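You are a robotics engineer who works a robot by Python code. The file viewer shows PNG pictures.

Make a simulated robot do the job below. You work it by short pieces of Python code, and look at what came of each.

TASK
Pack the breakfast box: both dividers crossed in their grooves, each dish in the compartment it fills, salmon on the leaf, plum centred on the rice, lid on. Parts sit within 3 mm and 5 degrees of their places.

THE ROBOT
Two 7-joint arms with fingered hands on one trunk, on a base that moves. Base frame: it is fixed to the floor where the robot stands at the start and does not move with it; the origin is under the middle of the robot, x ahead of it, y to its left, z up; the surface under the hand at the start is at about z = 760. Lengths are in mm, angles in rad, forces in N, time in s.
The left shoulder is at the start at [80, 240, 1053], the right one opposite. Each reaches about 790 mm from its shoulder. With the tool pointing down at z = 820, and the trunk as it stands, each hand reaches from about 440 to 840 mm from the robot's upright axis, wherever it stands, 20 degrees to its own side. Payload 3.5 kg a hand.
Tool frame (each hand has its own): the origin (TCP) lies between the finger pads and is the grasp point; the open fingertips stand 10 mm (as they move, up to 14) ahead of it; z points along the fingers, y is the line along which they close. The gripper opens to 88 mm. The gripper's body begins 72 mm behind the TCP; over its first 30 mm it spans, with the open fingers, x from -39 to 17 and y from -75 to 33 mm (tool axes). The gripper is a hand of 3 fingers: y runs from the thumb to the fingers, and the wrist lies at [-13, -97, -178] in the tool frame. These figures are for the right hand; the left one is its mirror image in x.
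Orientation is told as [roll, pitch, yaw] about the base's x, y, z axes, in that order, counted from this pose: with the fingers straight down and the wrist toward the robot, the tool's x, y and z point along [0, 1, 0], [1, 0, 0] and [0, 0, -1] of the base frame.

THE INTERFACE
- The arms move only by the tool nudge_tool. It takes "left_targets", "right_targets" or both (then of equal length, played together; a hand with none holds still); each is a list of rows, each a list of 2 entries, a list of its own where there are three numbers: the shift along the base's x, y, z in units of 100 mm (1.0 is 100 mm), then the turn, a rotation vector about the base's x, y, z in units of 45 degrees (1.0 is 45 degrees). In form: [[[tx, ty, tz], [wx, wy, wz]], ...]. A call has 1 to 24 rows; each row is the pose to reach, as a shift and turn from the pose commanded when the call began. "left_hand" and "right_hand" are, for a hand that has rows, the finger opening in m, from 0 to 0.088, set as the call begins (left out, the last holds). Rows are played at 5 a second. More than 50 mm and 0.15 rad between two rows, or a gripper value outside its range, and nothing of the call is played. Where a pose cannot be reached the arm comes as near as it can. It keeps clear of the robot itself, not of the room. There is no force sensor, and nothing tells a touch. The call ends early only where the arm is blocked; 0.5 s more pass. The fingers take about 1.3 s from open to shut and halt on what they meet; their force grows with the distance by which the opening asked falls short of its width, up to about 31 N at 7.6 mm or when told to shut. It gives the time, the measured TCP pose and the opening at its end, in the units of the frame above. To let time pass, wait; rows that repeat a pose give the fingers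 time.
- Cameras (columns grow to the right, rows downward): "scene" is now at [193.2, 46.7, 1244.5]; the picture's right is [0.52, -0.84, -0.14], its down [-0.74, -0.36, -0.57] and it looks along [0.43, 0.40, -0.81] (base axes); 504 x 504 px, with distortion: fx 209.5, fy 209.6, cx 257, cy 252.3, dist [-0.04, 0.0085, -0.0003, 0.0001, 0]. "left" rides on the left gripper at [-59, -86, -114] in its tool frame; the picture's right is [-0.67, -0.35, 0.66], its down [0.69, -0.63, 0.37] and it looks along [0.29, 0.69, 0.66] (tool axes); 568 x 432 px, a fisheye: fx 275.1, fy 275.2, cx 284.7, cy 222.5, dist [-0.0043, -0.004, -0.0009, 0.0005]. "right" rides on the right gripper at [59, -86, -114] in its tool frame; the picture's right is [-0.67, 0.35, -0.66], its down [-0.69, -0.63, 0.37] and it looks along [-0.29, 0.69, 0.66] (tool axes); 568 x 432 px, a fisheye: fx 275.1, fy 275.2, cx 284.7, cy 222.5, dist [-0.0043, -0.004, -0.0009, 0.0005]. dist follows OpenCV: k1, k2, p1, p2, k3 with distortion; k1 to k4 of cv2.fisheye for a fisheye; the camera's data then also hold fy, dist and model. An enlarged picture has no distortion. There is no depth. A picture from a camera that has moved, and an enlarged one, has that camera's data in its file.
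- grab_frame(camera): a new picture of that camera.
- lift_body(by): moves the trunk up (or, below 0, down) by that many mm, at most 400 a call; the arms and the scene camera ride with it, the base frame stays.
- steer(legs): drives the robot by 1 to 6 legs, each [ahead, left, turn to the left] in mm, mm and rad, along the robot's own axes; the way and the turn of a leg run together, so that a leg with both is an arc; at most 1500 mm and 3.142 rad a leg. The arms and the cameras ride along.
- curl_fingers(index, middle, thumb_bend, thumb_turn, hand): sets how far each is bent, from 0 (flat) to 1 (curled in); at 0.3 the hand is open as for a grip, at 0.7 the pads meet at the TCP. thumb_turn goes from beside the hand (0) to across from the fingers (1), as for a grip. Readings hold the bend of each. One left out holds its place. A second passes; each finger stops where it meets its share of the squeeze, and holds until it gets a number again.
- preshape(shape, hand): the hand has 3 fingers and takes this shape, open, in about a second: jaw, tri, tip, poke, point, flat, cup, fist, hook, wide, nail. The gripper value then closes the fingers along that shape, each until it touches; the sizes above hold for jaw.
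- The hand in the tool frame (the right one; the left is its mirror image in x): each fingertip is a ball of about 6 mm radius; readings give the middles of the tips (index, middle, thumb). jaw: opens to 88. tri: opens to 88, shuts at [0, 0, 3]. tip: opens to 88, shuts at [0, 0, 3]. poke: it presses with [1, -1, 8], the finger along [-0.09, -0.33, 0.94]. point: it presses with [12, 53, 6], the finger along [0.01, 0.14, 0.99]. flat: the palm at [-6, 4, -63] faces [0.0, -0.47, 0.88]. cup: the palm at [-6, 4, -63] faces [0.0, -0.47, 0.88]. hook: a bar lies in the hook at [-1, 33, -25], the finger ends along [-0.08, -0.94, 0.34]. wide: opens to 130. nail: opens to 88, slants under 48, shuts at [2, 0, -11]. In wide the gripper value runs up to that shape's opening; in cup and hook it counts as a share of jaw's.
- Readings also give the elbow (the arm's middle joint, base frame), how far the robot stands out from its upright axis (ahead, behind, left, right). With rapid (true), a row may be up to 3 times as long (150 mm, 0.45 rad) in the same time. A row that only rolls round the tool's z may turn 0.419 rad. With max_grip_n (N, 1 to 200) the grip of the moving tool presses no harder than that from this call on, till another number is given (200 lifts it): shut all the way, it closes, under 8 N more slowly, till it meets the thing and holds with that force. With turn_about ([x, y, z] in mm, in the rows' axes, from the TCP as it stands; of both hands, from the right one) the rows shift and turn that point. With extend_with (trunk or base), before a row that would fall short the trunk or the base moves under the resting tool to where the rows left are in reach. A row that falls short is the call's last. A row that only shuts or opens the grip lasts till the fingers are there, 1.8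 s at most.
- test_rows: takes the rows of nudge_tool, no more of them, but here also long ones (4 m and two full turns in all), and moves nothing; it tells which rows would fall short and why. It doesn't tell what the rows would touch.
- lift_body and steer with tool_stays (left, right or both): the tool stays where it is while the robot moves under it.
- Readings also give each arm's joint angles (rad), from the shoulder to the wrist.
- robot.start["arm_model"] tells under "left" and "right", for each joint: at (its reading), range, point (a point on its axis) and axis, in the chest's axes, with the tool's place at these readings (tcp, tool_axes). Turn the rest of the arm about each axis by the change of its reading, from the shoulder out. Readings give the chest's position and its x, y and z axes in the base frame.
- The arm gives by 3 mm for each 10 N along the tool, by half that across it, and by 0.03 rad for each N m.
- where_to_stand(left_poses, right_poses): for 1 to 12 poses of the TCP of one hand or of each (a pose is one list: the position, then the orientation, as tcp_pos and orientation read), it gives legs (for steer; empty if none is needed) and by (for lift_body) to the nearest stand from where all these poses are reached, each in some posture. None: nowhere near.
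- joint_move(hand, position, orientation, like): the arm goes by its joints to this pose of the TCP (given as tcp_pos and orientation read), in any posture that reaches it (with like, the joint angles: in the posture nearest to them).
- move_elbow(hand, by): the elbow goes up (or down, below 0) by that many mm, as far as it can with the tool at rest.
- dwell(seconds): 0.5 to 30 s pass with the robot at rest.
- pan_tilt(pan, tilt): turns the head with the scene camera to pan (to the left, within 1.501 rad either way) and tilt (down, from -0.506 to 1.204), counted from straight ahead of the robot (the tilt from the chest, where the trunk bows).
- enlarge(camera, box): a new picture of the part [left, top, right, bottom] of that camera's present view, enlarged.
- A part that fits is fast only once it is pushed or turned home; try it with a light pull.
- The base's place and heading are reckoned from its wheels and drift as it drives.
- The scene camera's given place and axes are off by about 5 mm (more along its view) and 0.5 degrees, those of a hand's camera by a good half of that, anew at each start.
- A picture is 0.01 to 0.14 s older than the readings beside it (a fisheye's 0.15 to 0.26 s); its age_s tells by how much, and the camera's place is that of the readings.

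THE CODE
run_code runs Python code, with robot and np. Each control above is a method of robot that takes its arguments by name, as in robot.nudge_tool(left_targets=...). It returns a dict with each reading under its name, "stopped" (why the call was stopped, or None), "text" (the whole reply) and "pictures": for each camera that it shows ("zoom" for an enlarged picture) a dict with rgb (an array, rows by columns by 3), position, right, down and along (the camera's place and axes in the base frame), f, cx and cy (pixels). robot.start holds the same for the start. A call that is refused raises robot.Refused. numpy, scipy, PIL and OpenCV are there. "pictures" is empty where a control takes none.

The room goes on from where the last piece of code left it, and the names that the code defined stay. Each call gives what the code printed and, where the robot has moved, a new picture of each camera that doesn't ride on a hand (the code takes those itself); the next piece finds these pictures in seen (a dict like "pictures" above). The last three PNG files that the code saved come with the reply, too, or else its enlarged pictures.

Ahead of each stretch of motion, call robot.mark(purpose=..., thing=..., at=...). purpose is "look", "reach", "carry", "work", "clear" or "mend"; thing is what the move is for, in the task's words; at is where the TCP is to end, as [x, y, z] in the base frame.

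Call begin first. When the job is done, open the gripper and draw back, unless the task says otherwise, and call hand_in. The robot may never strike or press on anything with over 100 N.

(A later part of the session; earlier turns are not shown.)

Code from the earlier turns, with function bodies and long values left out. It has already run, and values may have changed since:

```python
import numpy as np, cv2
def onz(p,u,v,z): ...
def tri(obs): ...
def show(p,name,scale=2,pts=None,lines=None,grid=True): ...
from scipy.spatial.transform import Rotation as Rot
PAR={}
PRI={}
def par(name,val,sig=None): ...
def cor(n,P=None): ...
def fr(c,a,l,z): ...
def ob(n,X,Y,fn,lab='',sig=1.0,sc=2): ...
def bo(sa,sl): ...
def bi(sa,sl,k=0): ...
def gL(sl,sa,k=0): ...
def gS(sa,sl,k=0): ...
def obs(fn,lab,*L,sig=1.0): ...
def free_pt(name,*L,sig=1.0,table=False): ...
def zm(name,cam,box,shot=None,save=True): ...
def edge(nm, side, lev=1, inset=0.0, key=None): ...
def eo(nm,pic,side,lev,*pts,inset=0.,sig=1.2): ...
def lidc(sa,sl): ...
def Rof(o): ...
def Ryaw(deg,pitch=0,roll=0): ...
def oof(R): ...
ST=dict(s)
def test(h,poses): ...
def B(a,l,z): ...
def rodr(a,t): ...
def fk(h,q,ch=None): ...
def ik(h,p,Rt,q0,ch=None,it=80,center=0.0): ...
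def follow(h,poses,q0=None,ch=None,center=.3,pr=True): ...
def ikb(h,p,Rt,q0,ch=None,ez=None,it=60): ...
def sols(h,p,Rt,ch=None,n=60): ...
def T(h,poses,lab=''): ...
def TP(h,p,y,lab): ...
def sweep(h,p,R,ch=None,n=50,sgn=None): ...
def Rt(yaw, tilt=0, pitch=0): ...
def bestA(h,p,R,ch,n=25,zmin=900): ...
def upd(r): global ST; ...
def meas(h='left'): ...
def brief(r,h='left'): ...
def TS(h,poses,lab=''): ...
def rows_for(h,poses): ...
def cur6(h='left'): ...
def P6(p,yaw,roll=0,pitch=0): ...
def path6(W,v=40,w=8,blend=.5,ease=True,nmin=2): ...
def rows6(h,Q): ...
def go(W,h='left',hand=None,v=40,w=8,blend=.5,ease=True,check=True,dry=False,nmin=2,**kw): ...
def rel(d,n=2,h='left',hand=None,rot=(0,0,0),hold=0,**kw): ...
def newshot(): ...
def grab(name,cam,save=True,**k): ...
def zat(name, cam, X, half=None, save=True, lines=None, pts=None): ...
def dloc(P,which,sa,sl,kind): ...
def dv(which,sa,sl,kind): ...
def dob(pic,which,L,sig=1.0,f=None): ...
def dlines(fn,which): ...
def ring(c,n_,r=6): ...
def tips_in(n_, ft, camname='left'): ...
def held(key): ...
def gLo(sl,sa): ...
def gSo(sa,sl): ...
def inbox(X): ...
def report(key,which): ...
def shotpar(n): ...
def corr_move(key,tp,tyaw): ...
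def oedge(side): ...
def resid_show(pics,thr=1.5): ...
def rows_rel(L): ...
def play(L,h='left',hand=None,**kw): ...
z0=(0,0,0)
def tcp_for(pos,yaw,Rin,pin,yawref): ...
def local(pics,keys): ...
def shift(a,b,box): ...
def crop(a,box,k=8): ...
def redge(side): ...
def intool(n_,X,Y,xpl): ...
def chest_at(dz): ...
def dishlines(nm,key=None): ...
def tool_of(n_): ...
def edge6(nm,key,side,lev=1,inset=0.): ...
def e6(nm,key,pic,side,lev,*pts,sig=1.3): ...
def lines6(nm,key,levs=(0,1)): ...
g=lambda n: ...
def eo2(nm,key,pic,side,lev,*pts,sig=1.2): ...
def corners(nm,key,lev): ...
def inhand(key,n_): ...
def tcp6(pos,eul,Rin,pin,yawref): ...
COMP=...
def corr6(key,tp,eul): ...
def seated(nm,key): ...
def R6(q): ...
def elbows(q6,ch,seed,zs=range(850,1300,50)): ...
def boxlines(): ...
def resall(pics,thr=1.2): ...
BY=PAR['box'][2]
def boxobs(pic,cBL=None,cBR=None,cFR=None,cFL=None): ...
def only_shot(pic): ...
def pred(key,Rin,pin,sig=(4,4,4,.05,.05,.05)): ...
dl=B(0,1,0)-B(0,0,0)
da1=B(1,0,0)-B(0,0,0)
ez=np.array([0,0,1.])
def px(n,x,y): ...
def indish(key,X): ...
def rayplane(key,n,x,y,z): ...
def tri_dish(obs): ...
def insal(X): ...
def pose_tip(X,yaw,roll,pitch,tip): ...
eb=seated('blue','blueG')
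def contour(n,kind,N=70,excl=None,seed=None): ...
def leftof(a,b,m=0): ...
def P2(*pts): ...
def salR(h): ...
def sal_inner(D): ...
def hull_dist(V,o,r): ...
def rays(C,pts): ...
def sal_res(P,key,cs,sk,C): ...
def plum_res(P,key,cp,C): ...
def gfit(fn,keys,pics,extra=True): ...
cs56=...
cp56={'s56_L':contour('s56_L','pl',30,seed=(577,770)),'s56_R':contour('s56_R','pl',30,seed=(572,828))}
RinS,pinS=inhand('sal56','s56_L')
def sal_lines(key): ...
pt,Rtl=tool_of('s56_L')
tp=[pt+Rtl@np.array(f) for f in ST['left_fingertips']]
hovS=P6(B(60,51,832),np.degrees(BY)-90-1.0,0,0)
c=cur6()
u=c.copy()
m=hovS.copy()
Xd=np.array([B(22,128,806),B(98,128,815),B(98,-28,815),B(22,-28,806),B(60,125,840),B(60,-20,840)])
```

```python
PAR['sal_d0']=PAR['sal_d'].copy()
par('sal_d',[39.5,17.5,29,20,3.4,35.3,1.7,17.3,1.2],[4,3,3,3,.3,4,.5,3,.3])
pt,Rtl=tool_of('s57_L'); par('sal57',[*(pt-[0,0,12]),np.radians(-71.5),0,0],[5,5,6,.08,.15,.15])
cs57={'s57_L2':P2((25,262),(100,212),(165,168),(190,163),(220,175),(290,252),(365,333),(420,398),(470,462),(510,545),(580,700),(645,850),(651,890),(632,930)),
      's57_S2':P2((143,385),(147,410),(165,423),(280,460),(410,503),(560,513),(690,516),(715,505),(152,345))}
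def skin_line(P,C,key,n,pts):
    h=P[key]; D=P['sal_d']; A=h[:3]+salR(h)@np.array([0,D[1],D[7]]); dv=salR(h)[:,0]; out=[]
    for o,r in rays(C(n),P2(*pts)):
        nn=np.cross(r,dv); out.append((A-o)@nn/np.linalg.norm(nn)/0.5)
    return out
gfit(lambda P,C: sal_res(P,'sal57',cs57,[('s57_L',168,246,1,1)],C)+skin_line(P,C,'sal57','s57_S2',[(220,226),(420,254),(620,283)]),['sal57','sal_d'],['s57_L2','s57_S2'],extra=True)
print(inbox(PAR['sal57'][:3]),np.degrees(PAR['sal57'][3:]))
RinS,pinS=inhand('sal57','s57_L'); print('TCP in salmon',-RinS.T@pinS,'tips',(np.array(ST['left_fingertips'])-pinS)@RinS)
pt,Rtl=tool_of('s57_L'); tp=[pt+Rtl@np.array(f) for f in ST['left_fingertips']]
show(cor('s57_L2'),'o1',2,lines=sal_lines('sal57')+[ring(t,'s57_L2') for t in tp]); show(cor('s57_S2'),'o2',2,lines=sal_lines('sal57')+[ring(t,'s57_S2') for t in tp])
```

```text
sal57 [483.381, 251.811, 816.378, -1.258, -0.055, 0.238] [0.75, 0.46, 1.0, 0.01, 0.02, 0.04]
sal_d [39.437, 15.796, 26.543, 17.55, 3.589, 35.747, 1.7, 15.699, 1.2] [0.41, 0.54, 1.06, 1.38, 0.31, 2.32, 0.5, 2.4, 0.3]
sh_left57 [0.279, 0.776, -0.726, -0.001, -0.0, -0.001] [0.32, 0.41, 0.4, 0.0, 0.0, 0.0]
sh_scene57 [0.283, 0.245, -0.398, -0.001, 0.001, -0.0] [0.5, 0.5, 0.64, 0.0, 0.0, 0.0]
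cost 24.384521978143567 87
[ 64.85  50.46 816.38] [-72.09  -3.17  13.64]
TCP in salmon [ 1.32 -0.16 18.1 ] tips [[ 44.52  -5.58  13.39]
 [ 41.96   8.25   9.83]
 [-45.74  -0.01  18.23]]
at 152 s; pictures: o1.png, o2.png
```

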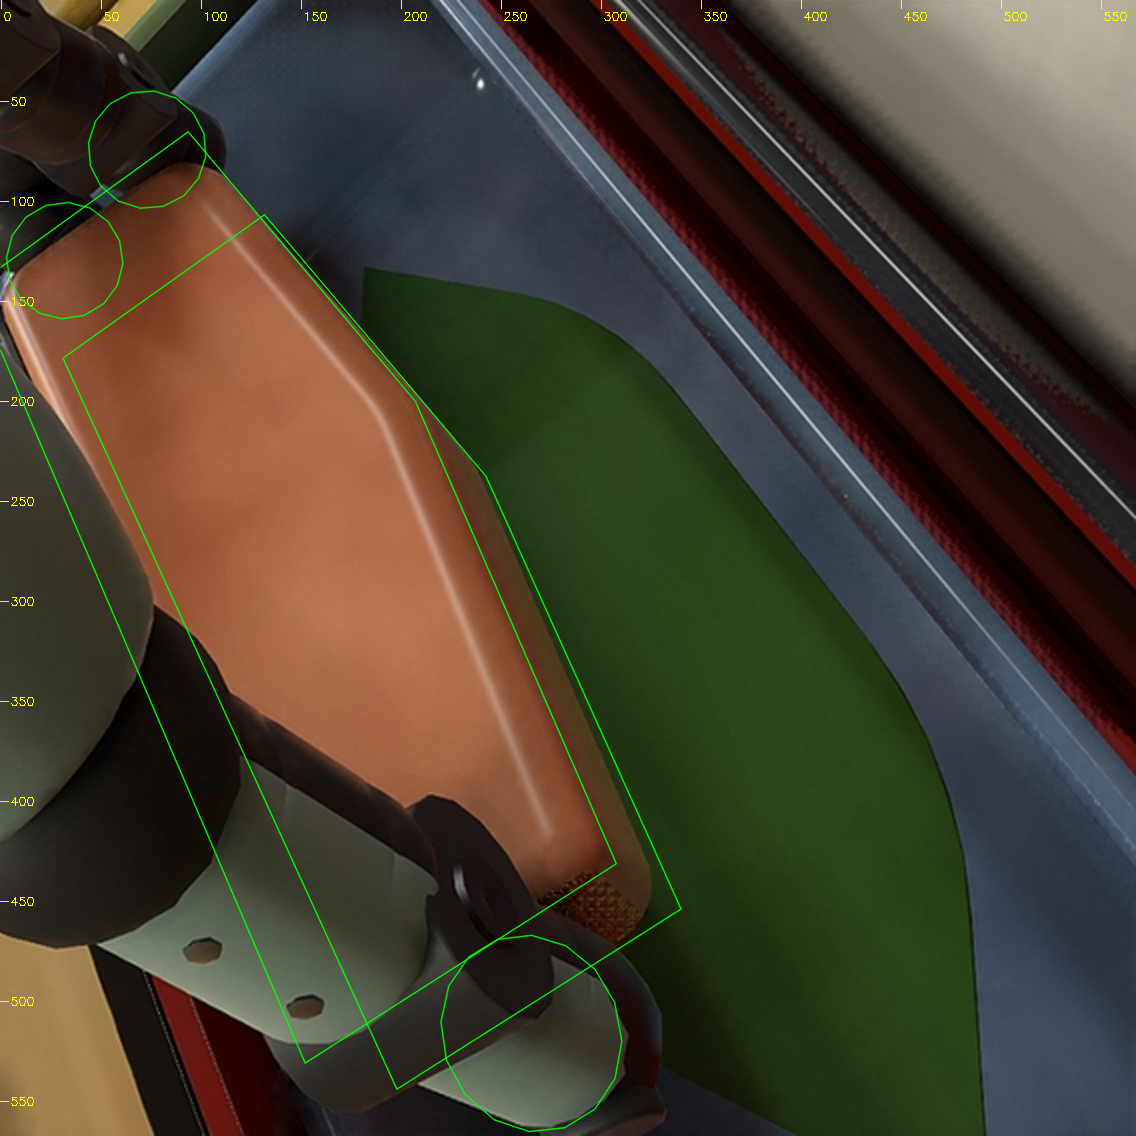

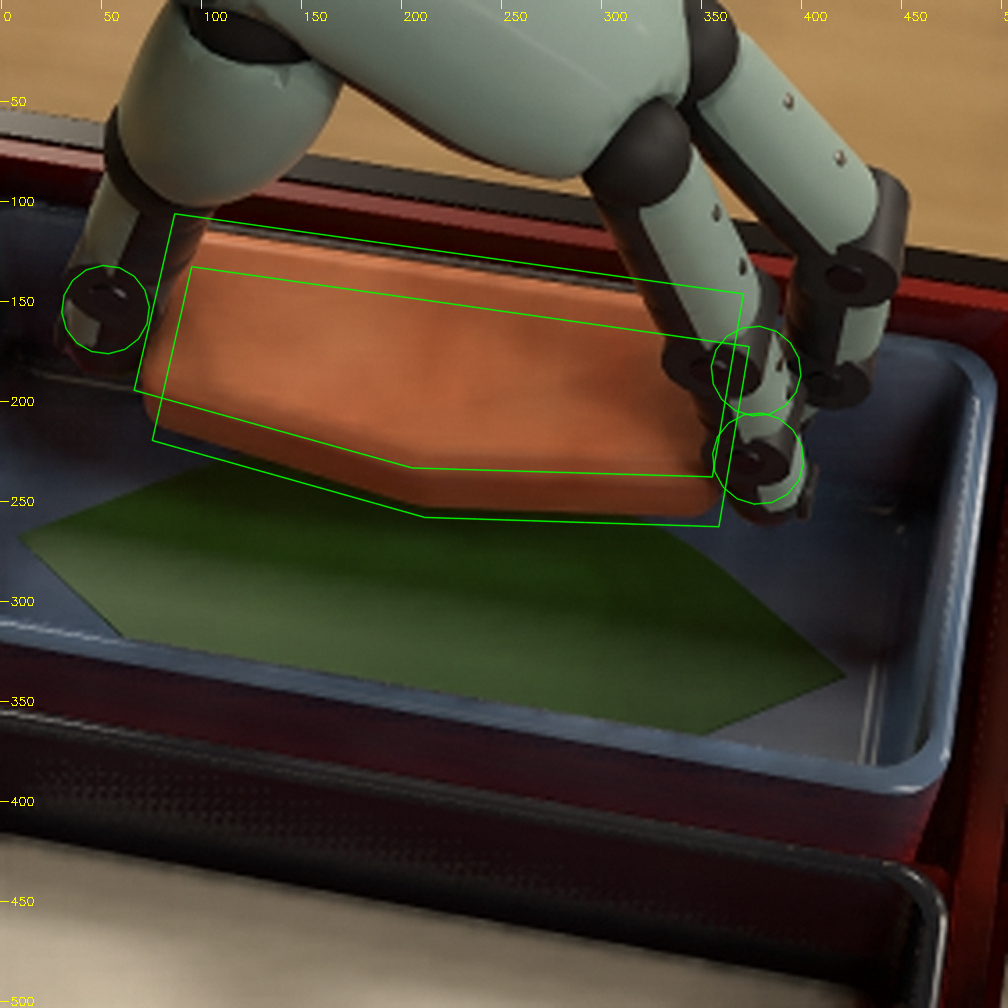

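```python
h=PAR['sal57']; ctr=h[:3]+salR(h)@np.array([0,0,8.8]); print(inbox(ctr))
dR=Rot.from_euler('ZYX',[BY-np.pi/2,np.radians(-0.8),np.radians(2.5)])*Rot.from_euler('ZYX',h[3:]).inv()
pt,Rtl=tool_of('s57_L'); tgtc=B(60.0,51.2,780.3+8.8); d=tgtc+dR.apply(pt-ctr)-pt; w=np.degrees(dR.as_rotvec()); print(d,w)
L=[(np.r_[d[:2]*.4,-6],w*.4),(np.r_[d[:2]*.85,-17],w*.85),(np.r_[d[:2],-28],w),(np.r_[d[:2],d[2]+2.5],w),(d,w)]
print(robot.test_rows(left_targets=rows_rel(L))['text'])
robot.mark(purpose='carry',thing='salmon',at=(meas()[0]+d).round().tolist())
r=play(L,hand=74,max_grip_n=3); newshot(); print(ST['left_fingertips'])
zat('s58_L','left',Xd[:4]); zm('s58_S','scene',[246,266,304,324],save=False); show(cor('s58_S'),'s58_S',2)
```

```text
[ 62.79  50.99 824.92]
[ -0.86  -0.54 -35.58] [-1.32 11.3   1.07]
every row is in reach
left fingertips at the last pose, as now bent (base frame): [[487.0, 207.0, 792.0], [500.0, 214.0, 789.0], [462.0, 294.0, 797.0]]
t 153.6 stopped None pos [478.7, 249.5, 797.5] ori [-11.17   2.18 -71.05] open 77.5 q [0.876, 0.944, -1.141, 1.222, 2.302, -1.096, -0.785] elb [245.6, 437.8, 1097.8] chest [-3.3, -0.2, 1208.6] base [1.5, -4.9, -0.001]
[[-4.6, 45.1, 3.9], [9.0, 40.9, 3.3], [-0.2, -49.7, 1.6]]
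at 154 s; pictures: scene, s58_L.png, s58_S.png
```

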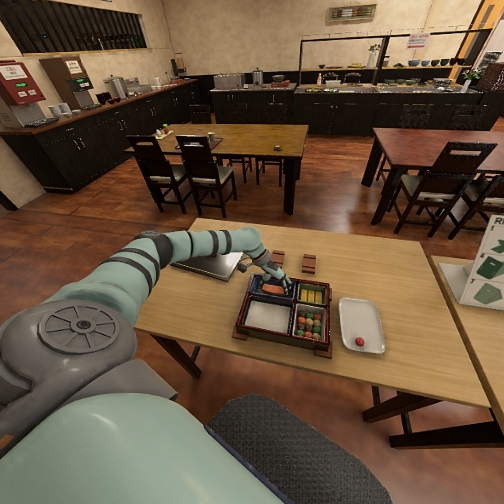

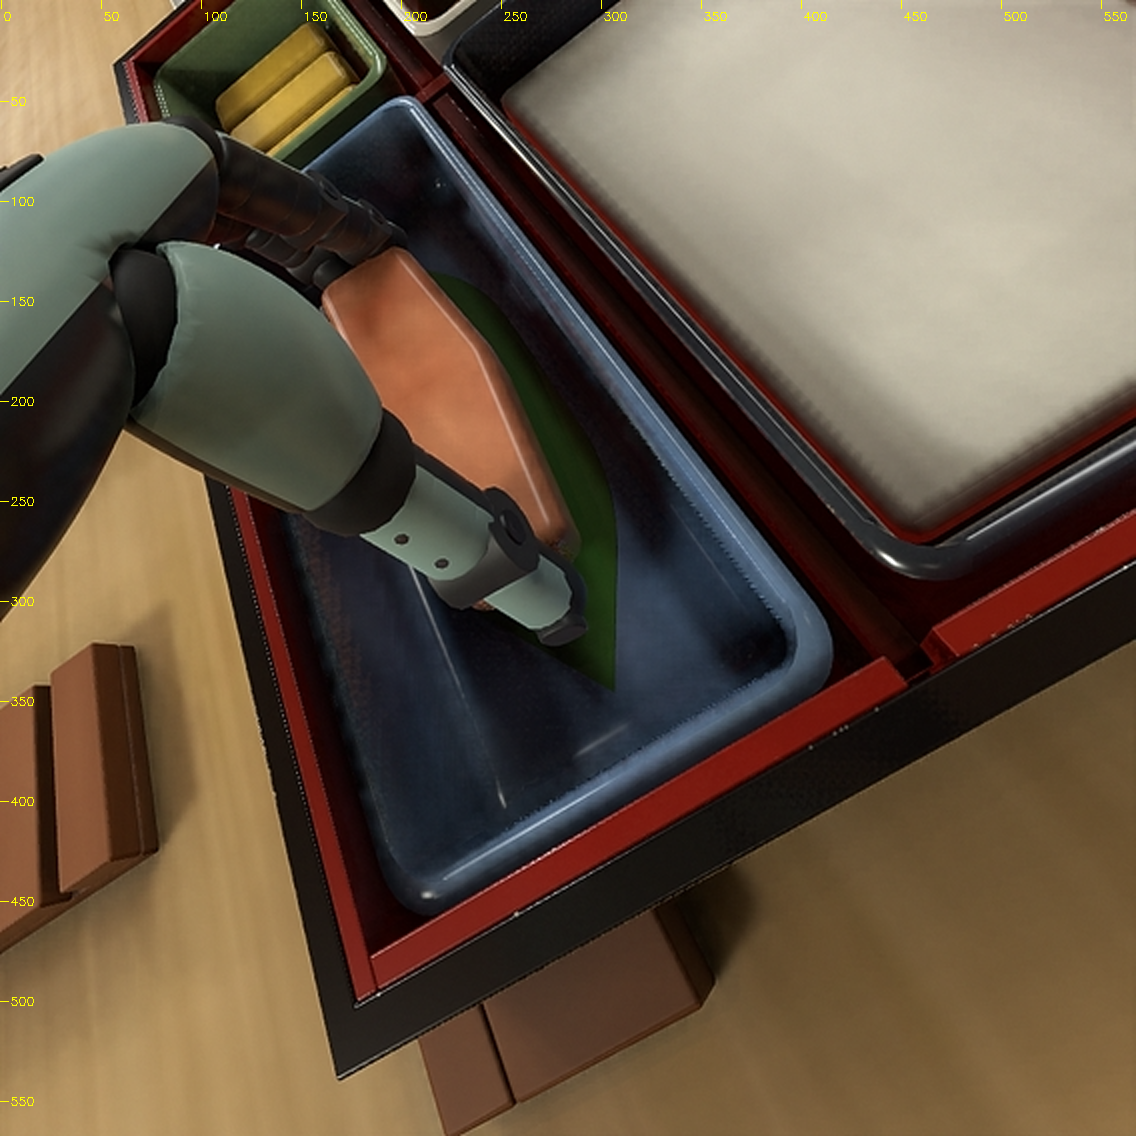

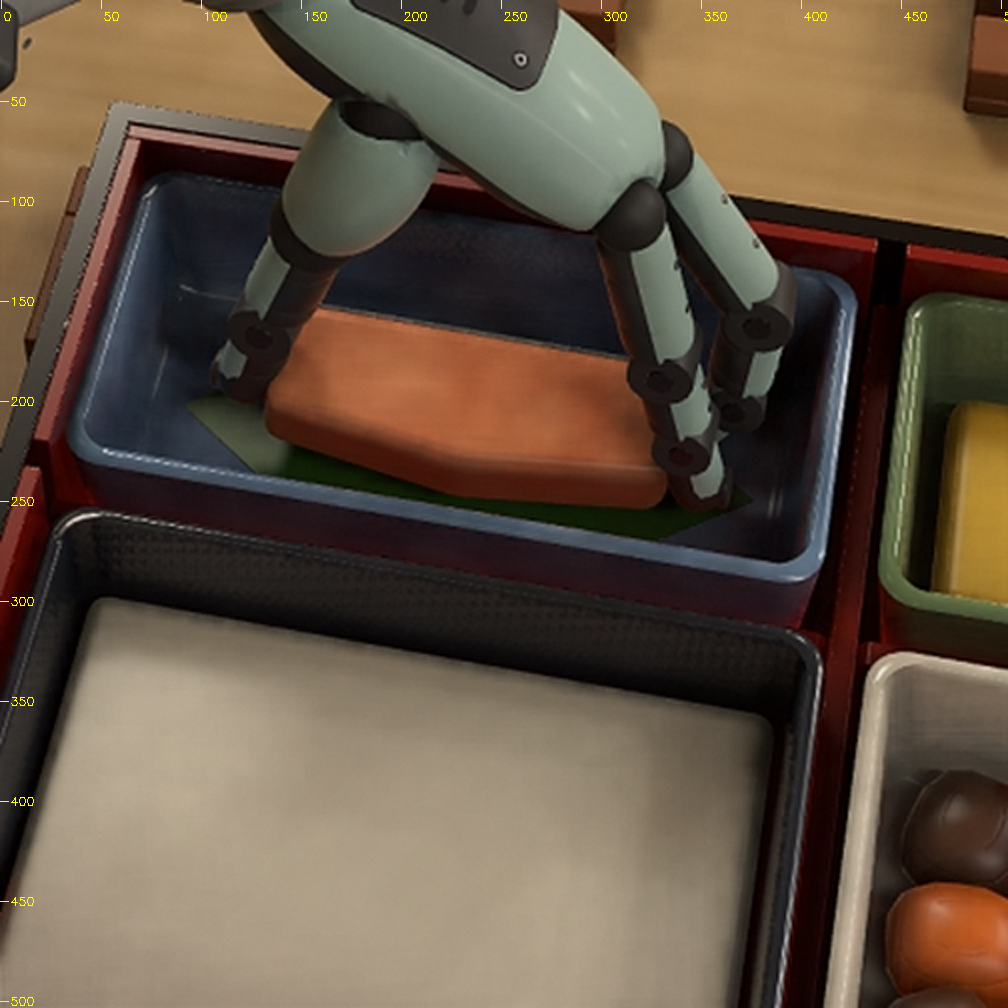

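```python
ob('s58_L',339,1080,bo(1,1),'boBL'); ob('s58_L',885,656,gL(1,1),'gL',2.5); ob('s58_L',931,628,gL(1,-1),'gL',2.5); ob('s58_L',372,958,bi(1,1),'biBL',3); ob('s58_L',114,63,bo(1,-1),'boBR',1.5)
for x,y in [(1130,612),(700,878)]: ob('s58_L',x,y,oedge('L'),'oL',2.5)
for x,y in [(204,490),(263,745)]: ob('s58_L',x,y,oedge('B'),'oB',1.5)
for sd,pts,sg in (('R',[(310,167),(385,103)],1.5),('F',[(430,116),(620,349),(800,587)],2.5),('L',[(790,712),(480,895)],2.5)):
    for x,y in pts: ob('s58_L',x,y,eb(sd),'bG'+sd,sg)
boxobs('s58_S',(111,102))
for x,y in [(740,197),(1000,234)]: ob('s58_S',x,y,oedge('B'),'oB',2)
for x,y in [(60,270),(5,448)]: ob('s58_S',x,y,oedge('L'),'oL',2)
for sd,pts,sg in (('L',[(142,195),(70,425)],2),('R',[(856,310),(825,545)],2),('F',[(110,466),(770,581)],2)):
    for x,y in pts: ob('s58_S',x,y,eb(sd),'bG'+sd,sg)
pt,Rt_=meas(); par('sal58',np.r_[pt+Rt_@pinS,Rot.from_matrix(Rt_@RinS).as_euler('ZYX')],[4,4,4,.06,.08,.12])
cs58={'s58_L':P2((330,285),(360,266),(388,249),(408,252),(445,292),(497,355),(530,430),(565,510),(580,548)),
      's58_S':P2((266,405),(268,430),(285,442),(360,467),(450,494),(550,503),(645,508),(663,500),(275,378))}
PRI['sal_d']=(PAR['sal_d'].copy(),np.array([.7,.5,1,1,.3,2,.5,2,.3]))
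gfit(lambda P,C: sal_res(P,'sal58',cs58,[],C)+skin_line(P,C,'sal58','s58_S',[(325,307),(470,332),(620,356)]),['sal58','sal_d'],['s58_L','s58_S'],extra=True)
resall(['s58_L','s58_S'],2.5)
h=PAR['sal58']; print(inbox(h[:3]),inbox(h[:3]+salR(h)@np.array([0,0,8.8])),np.degrees(h[3:]))
X,res=tri([px('s58_L',615,692),px('s58_S',186,406)]); print('leafL',inbox(X),res, 'leafR',inbox(onz(*px('s58_S',752,502),778)),inbox(onz(*px('s58_S',186,406),778)))
show(cor('s58_L'),'o1',2,lines=sal_lines('sal58')); show(cor('s58_S'),'o2',2,lines=sal_lines('sal58'))
```

```text
sal58 [479.247, 250.658, 781.356, -1.256, -0.018, 0.067] [0.52, 0.38, 0.93, 0.01, 0.02, 0.04]
sal_d [40.894, 15.742, 26.372, 16.938, 3.544, 35.747, 1.7, 15.024, 1.2] [0.34, 0.33, 0.66, 0.83, 0.29, 2.0, 0.5, 1.16, 0.3]
sh_left58 [-0.448, 0.728, 0.515, 0.001, -0.0, 0.0] [0.26, 0.38, 0.32, 0.0, 0.0, 0.0]
sh_scene58 [0.364, 0.104, -0.259, -0.0, 0.001, -0.0] [0.52, 0.49, 0.61, 0.0, 0.0, 0.0]
cost 30.097131075726463 81
  r s58_L oL (1130, 612) [-13.6]
  r s58_L bGL (790, 712) [6.8]
  r s58_L bGL (480, 895) [6.2]
  r s58_S bGR (856, 310) [3.1]
  r s58_S bGR (825, 545) [4.4]
[ 60.57  50.75 781.36] [ 59.99  50.92 790.13] [-71.98  -1.03   3.84]
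leafL [ 61.01 112.02 774.31] [np.float64(0.22808062344052143), np.float64(0.2280806234406001)] leafR [ 58.49  -7.35 778.  ] [ 58.76 111.1  778.  ]
at 154 s; pictures: o1.png, o2.png
```

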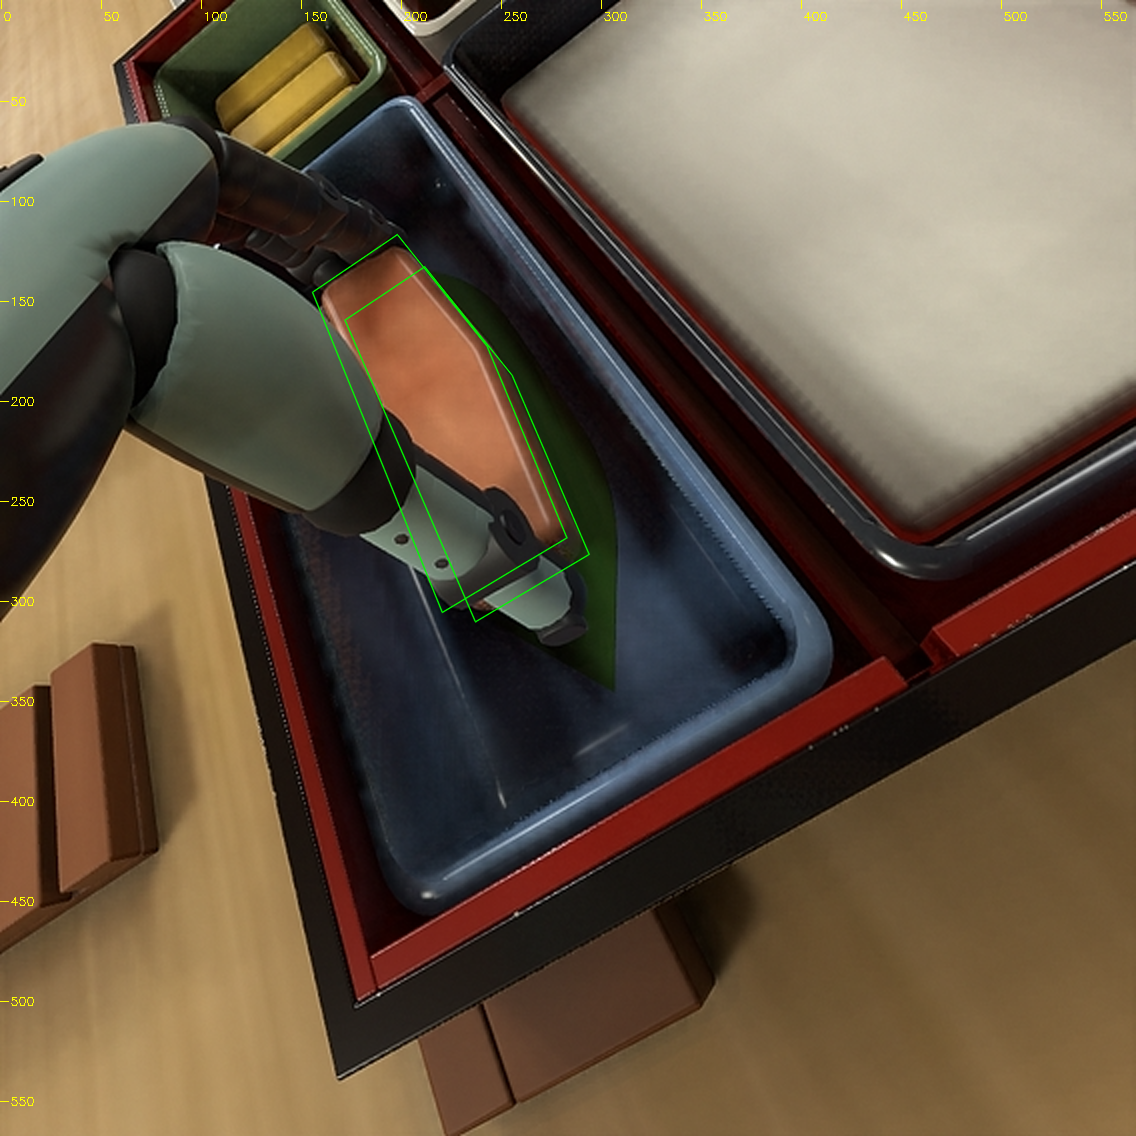

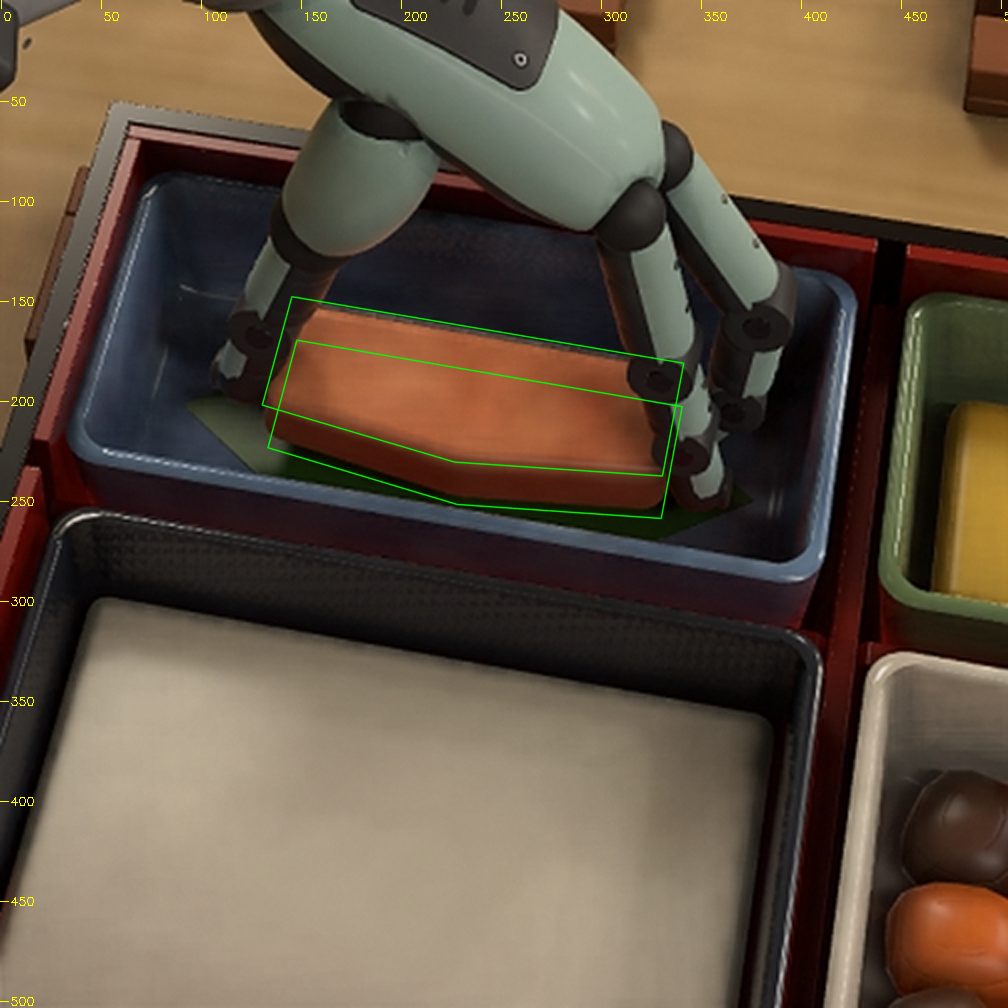

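```python
dd=0.6*dl+0.2*da1-3.8*ez
r=play([(dd,[0,0,1.4])])
p0=meas()[0]
robot.mark(purpose='clear',thing='salmon',at=(p0+44*ez).round().tolist())
r=play([(0*ez,z0),(0*ez,z0),(0*ez,z0),(5*ez,z0),(16*ez,z0),(30*ez,z0),(44*ez,z0)],hand=104); newshot(); print(ST['left_fingertips'])
zat('s59_L','left',Xd[:4]); zm('s59_S','scene',[246,266,304,324],save=False); show(cor('s59_S'),'s59_S',2)
```

```text
t 154.0 stopped None pos [478.9, 250.1, 794.0] ori [-11.29   2.06 -69.21] open 77.0 q [0.869, 0.944, -1.141, 1.222, 2.292, -1.073, -0.773] elb [245.1, 436.2, 1095.2] chest [-3.4, -0.1, 1208.6] base [1.5, -4.9, -0.001]
t 157.1 stopped None pos [479.0, 248.5, 837.4] ori [-11.12   2.06 -69.33] open 104.7 q [0.911, 1.035, -1.133, 1.354, 2.292, -1.098, -0.665] elb [242.1, 453.2, 1120.9] chest [-3.6, -0.2, 1208.6] base [1.5, -4.9, -0.001]
[[-5.4, 56.8, -2.9], [9.5, 58.4, -1.4], [-0.3, -58.3, -3.0]]
at 157 s; pictures: scene, s59_L.png, s59_S.png
```

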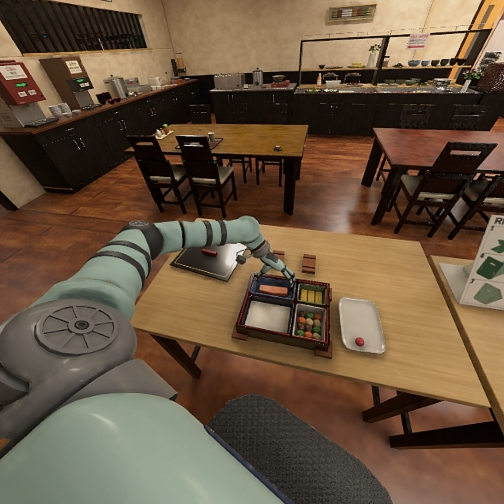

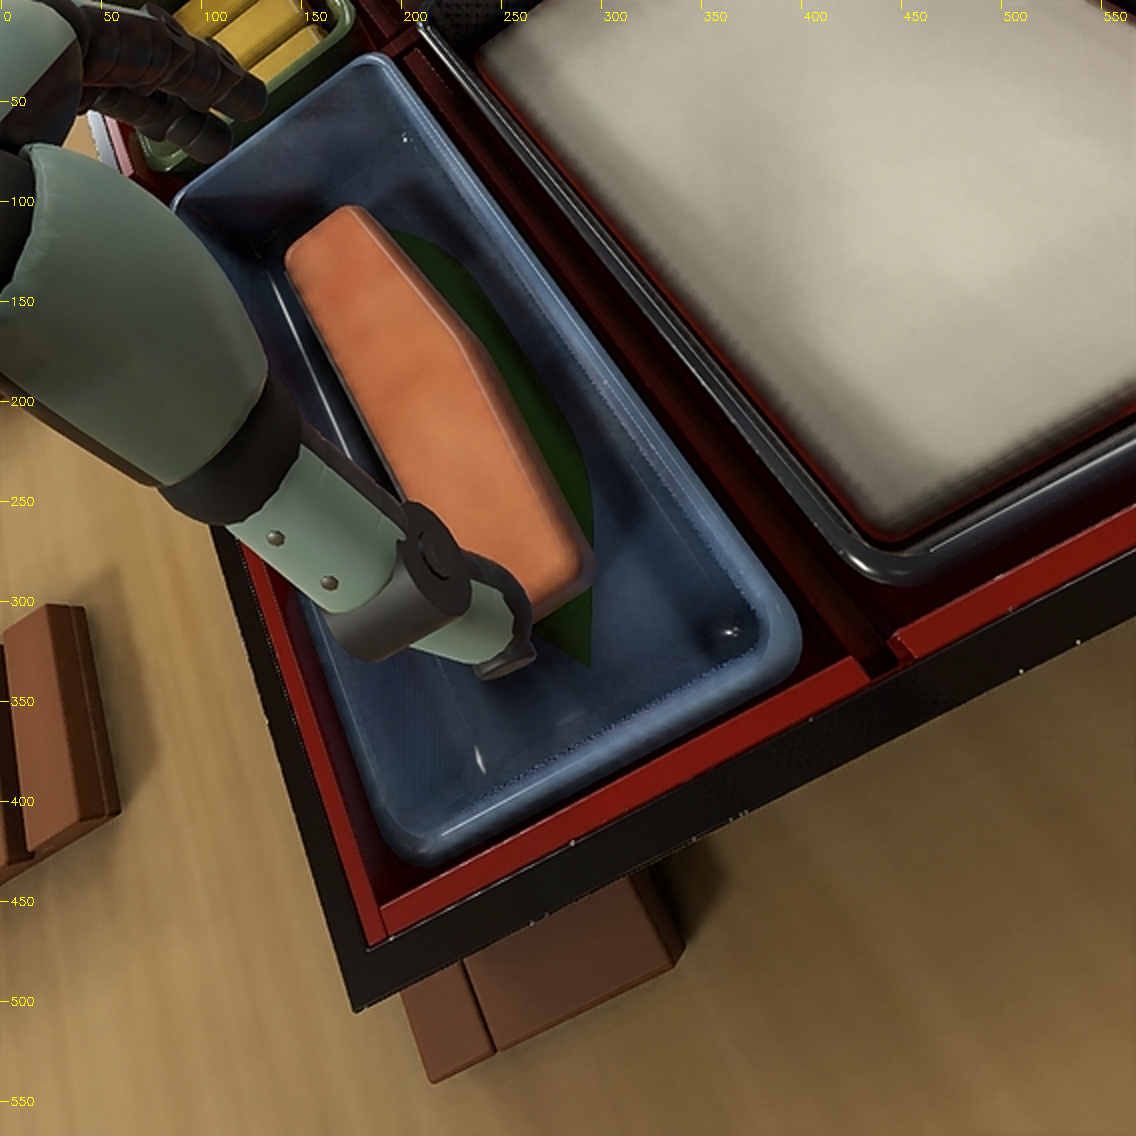

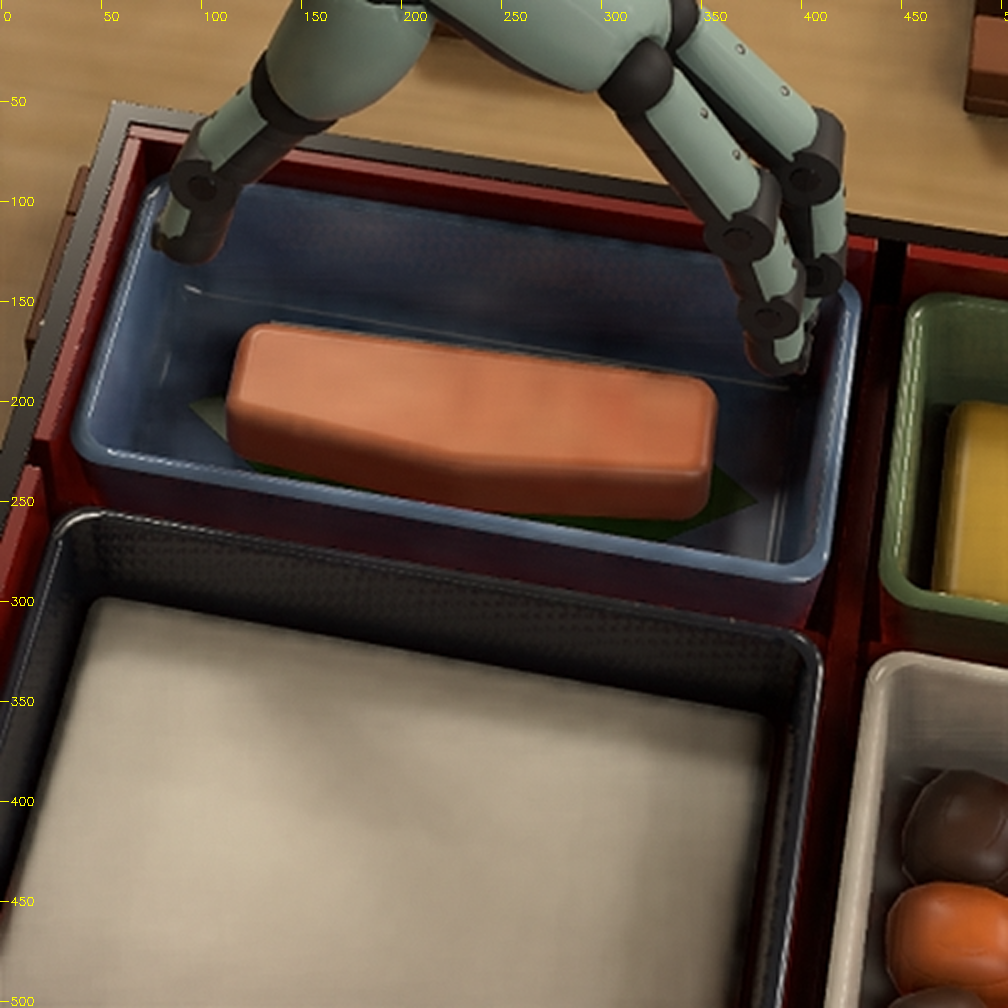

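```python
par('blueH',PAR['blueG'].copy()); eb=seated('blue','blueH')
ob('s59_L',356,1013,bo(1,1),'boBL'); ob('s59_L',851,655,gL(1,1),'gL',2.5); ob('s59_L',896,632,gL(1,-1),'gL',2.5); ob('s59_L',379,908,bi(1,1),'biBL',3)
for x,y in [(1130,619),(700,837)]: ob('s59_L',x,y,oedge('L'),'oL',2.5)
for x,y in [(212,540),(267,721)]: ob('s59_L',x,y,oedge('B'),'oB',1.5)
for sd,pts,sg in (('R',[(185,187),(355,60)],1.5),('F',[(398,70),(590,335),(775,578)],2.5),('L',[(760,693),(470,852)],2.5),('B',[(310,620),(375,815)],3)):
    for x,y in pts: ob('s59_L',x,y,eb(sd),'bH'+sd,sg)
boxobs('s59_S',(111,101))
for x,y in [(500,161),(1000,234)]: ob('s59_S',x,y,oedge('B'),'oB',2)
for x,y in [(60,270),(5,448)]: ob('s59_S',x,y,oedge('L'),'oL',2)
for sd,pts,sg in (('L',[(146,195),(74,425)],2),('R',[(860,310),(829,545)],2),('F',[(110,466),(770,582)],2)):
    for x,y in pts: ob('s59_S',x,y,eb(sd),'bH'+sd,sg)
par('sal_d',PAR['sal_d0'].copy(),[3,.4,.6,1,.3,2,.5,1,.3]); par('sal59',[*B(60,51,777),BY-np.pi/2,0,0],[5,5,4,.1,.003,.003])
cs59={'s59_L':P2((286,255),(305,235),(335,210),(355,207),(400,254),(450,307),(487,354),(530,432),(570,505),(594,555),(590,582),(560,606),(537,622)),
      's59_S':P2((247,332),(236,365),(227,400),(228,440),(245,460),(540,515),(680,520),(705,505),(712,460),(717,410),(708,385))}
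gfit(lambda P,C: sal_res(P,'sal59',cs59,[('s59_S',270,322,-1,1)],C)+skin_line(P,C,'sal59','s59_S',[(300,325),(480,348),(680,374)])+skin_line(P,C,'sal59','s59_L',[(300,302),(350,396),(400,490)]),['sal59','sal_d','blueH'],['s59_L','s59_S'],extra=True)
resall(['s59_L','s59_S'],2.5)
h=PAR['sal59']; print(inbox(h[:3]),np.degrees(h[3]-PAR['blueH'][2])+90,'blue',inbox(np.r_[PAR['blueH'][:2],0])[:2]-COMP['BL'],np.degrees(PAR['blueH'][2]-BY))
X,res=tri([px('s59_L',590,668),px('s59_S',190,406)]); print('leafL',inbox(X),res, 'leaf tips at salmon bottom z',inbox(onz(*px('s59_S',757,503),h[2])),inbox(onz(*px('s59_S',190,406),h[2])),inbox(onz(*px('s59_L',590,668),h[2])))
show(cor('s59_L'),'o1',2,lines=sal_lines('sal59')); show(cor('s59_S'),'o2',2,lines=sal_lines('sal59'))
```

```text
sal59 [478.783, 251.097, 775.807, -1.187, 0.0, -0.0] [0.4, 0.28, 0.8, 0.0, 0.0, 0.0]
sal_d [49.517, 15.327, 25.308, 18.034, 3.474, 44.238, 1.536, 16.021, 1.259] [0.2, 0.2, 0.36, 0.71, 0.28, 0.71, 0.5, 0.69, 0.29]
blueH [478.868, 251.328, 0.338] [0.44, 0.36, 0.01]
sh_left59 [2.562, 1.85, 2.654, -0.0, 0.001, 0.0] [0.34, 0.49, 0.44, 0.0, 0.0, 0.0]
sh_scene59 [0.348, -0.048, -0.145, 0.0, 0.001, -0.0] [0.51, 0.48, 0.59, 0.0, 0.0, 0.0]
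cost 17.80775765398316 93
[ 60.28  51.32 775.81] 2.6383226335130274 blue [1.18 0.3 ] -0.014251555989896803
leafL [ 60.75 111.26 775.36] [np.float64(0.25373867207418527), np.float64(0.2537386720740755)] leaf tips at salmon bottom z [ 60.2   -8.12 775.81] [ 60.63 110.98 775.81] [ 60.51 111.52 775.81]
at 157 s; pictures: o1.png, o2.png
```

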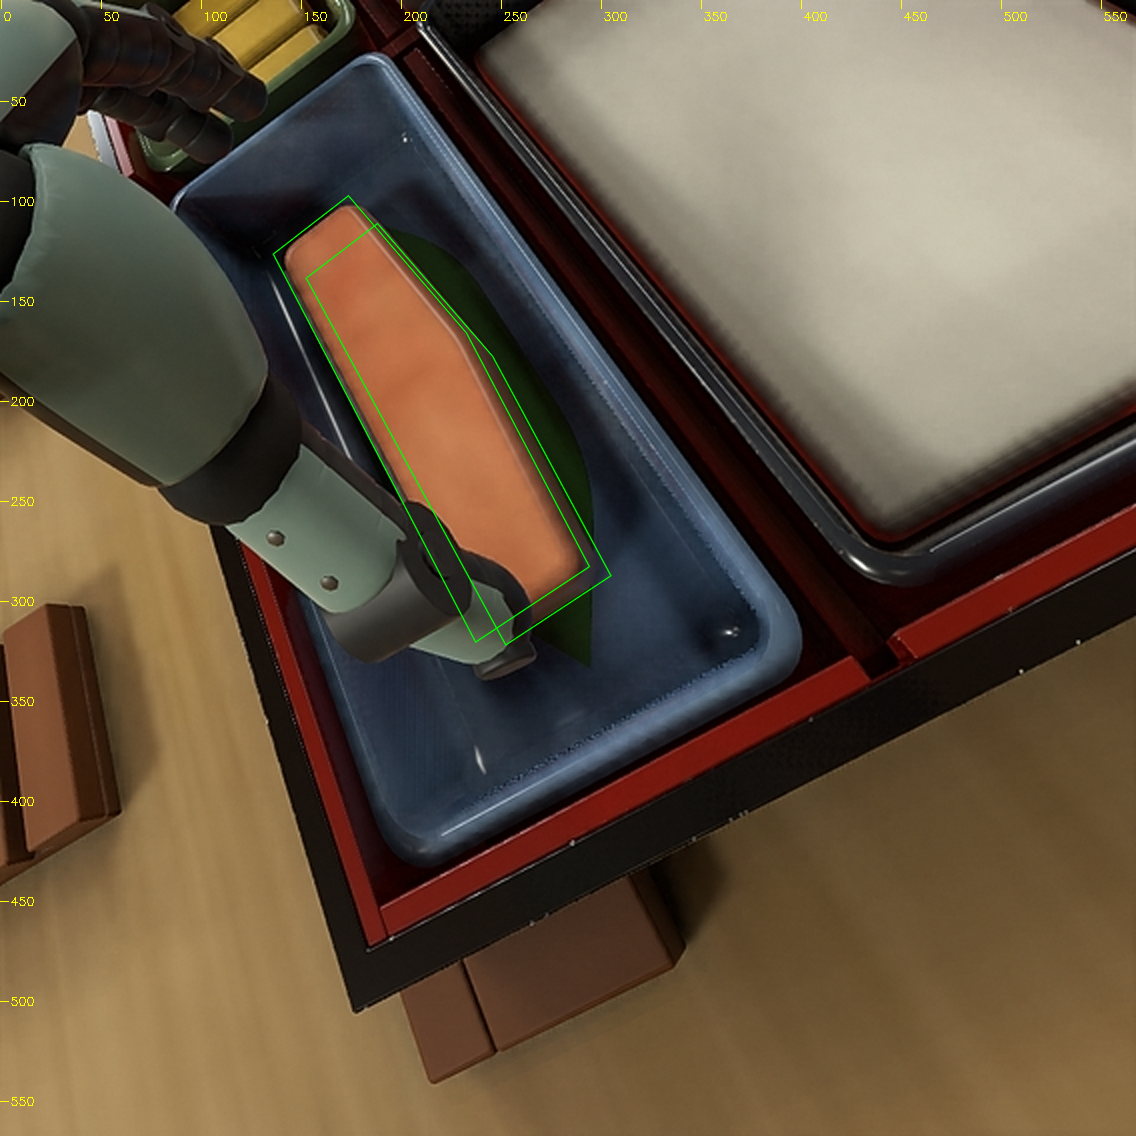

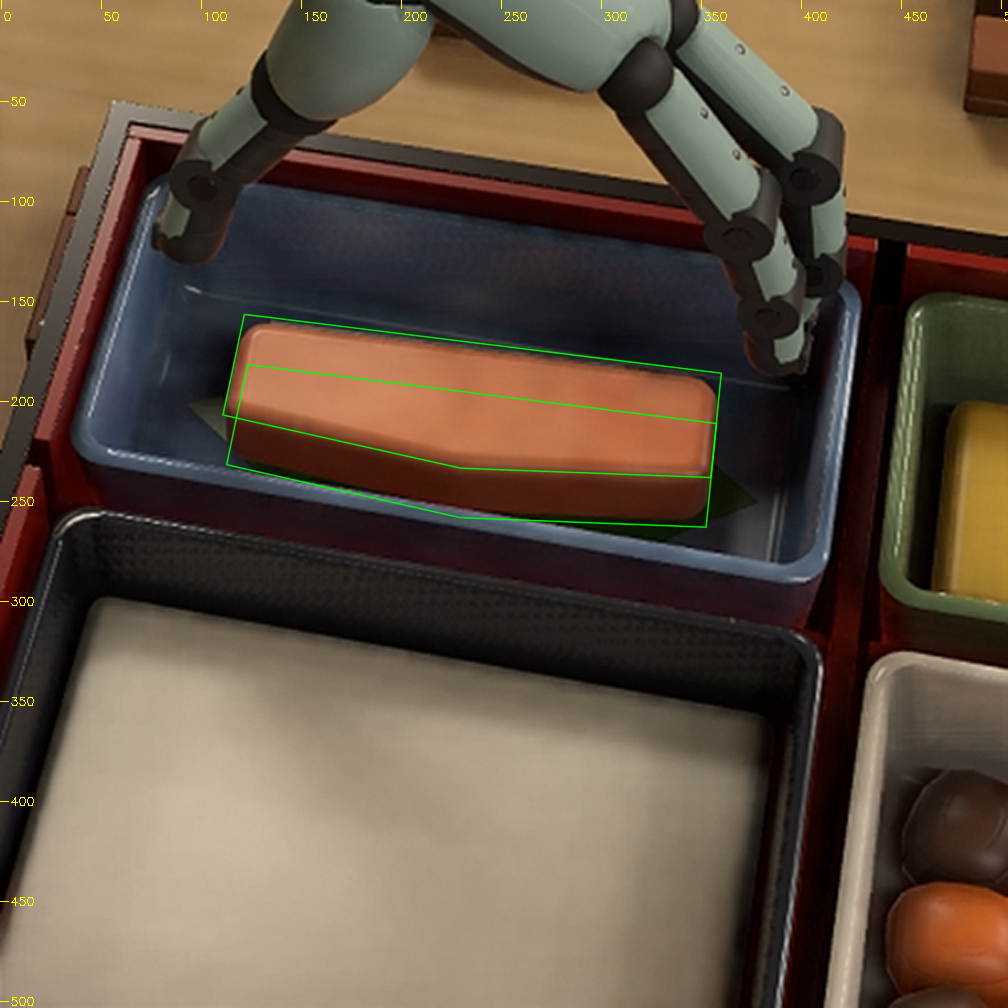

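```python
yP=-66.
gP=pose_tip(PAR['plum'],yP,0,0,np.array([1.5,0,2.6])); print(gP)
c=cur6(); hP=gP.copy(); hP[2]+=27; a=c+(hP-c)*.2; a[2]=848; b=c+(hP-c)*.9; b[2]=845
robot.mark(purpose='reach',thing='plum',at=gP[:3].round().tolist())
r=go([a,b,hP],v=45,w=8,blend=[(.9,.3),(.3,.9)],hand=38); newshot(); print(ST['left_fingertips'])
Xp=PAR['plum']+np.array([[-45,-45,0],[45,45,0],[45,-45,30],[-45,45,30]])
zat('p60_L','left',Xp); zm('p60_S','scene',[325,295,395,365],save=False); show(cor('p60_S'),'p60_S',2)
```

```text
[455.88 -55.98 778.82   0.     0.   -66.  ]
10 rows; err [-0.58  1.58 -1.82 -0.17  0.52  0.28]
t 160.0 stopped None pos [455.3, -54.4, 804.0] ori [ -0.17   0.52 -65.72] open 38.2 q [1.133, 0.445, -1.424, 1.429, 1.234, -0.744, 0.37] elb [317.6, 288.5, 1079.0] chest [-2.5, -1.1, 1208.6] base [1.5, -4.9, -0.001]
[[-5.7, 25.1, 4.6], [9.3, 25.1, 2.7], [-0.5, -25.6, 3.4]]
at 160 s; pictures: scene, p60_L.png, p60_S.png
```

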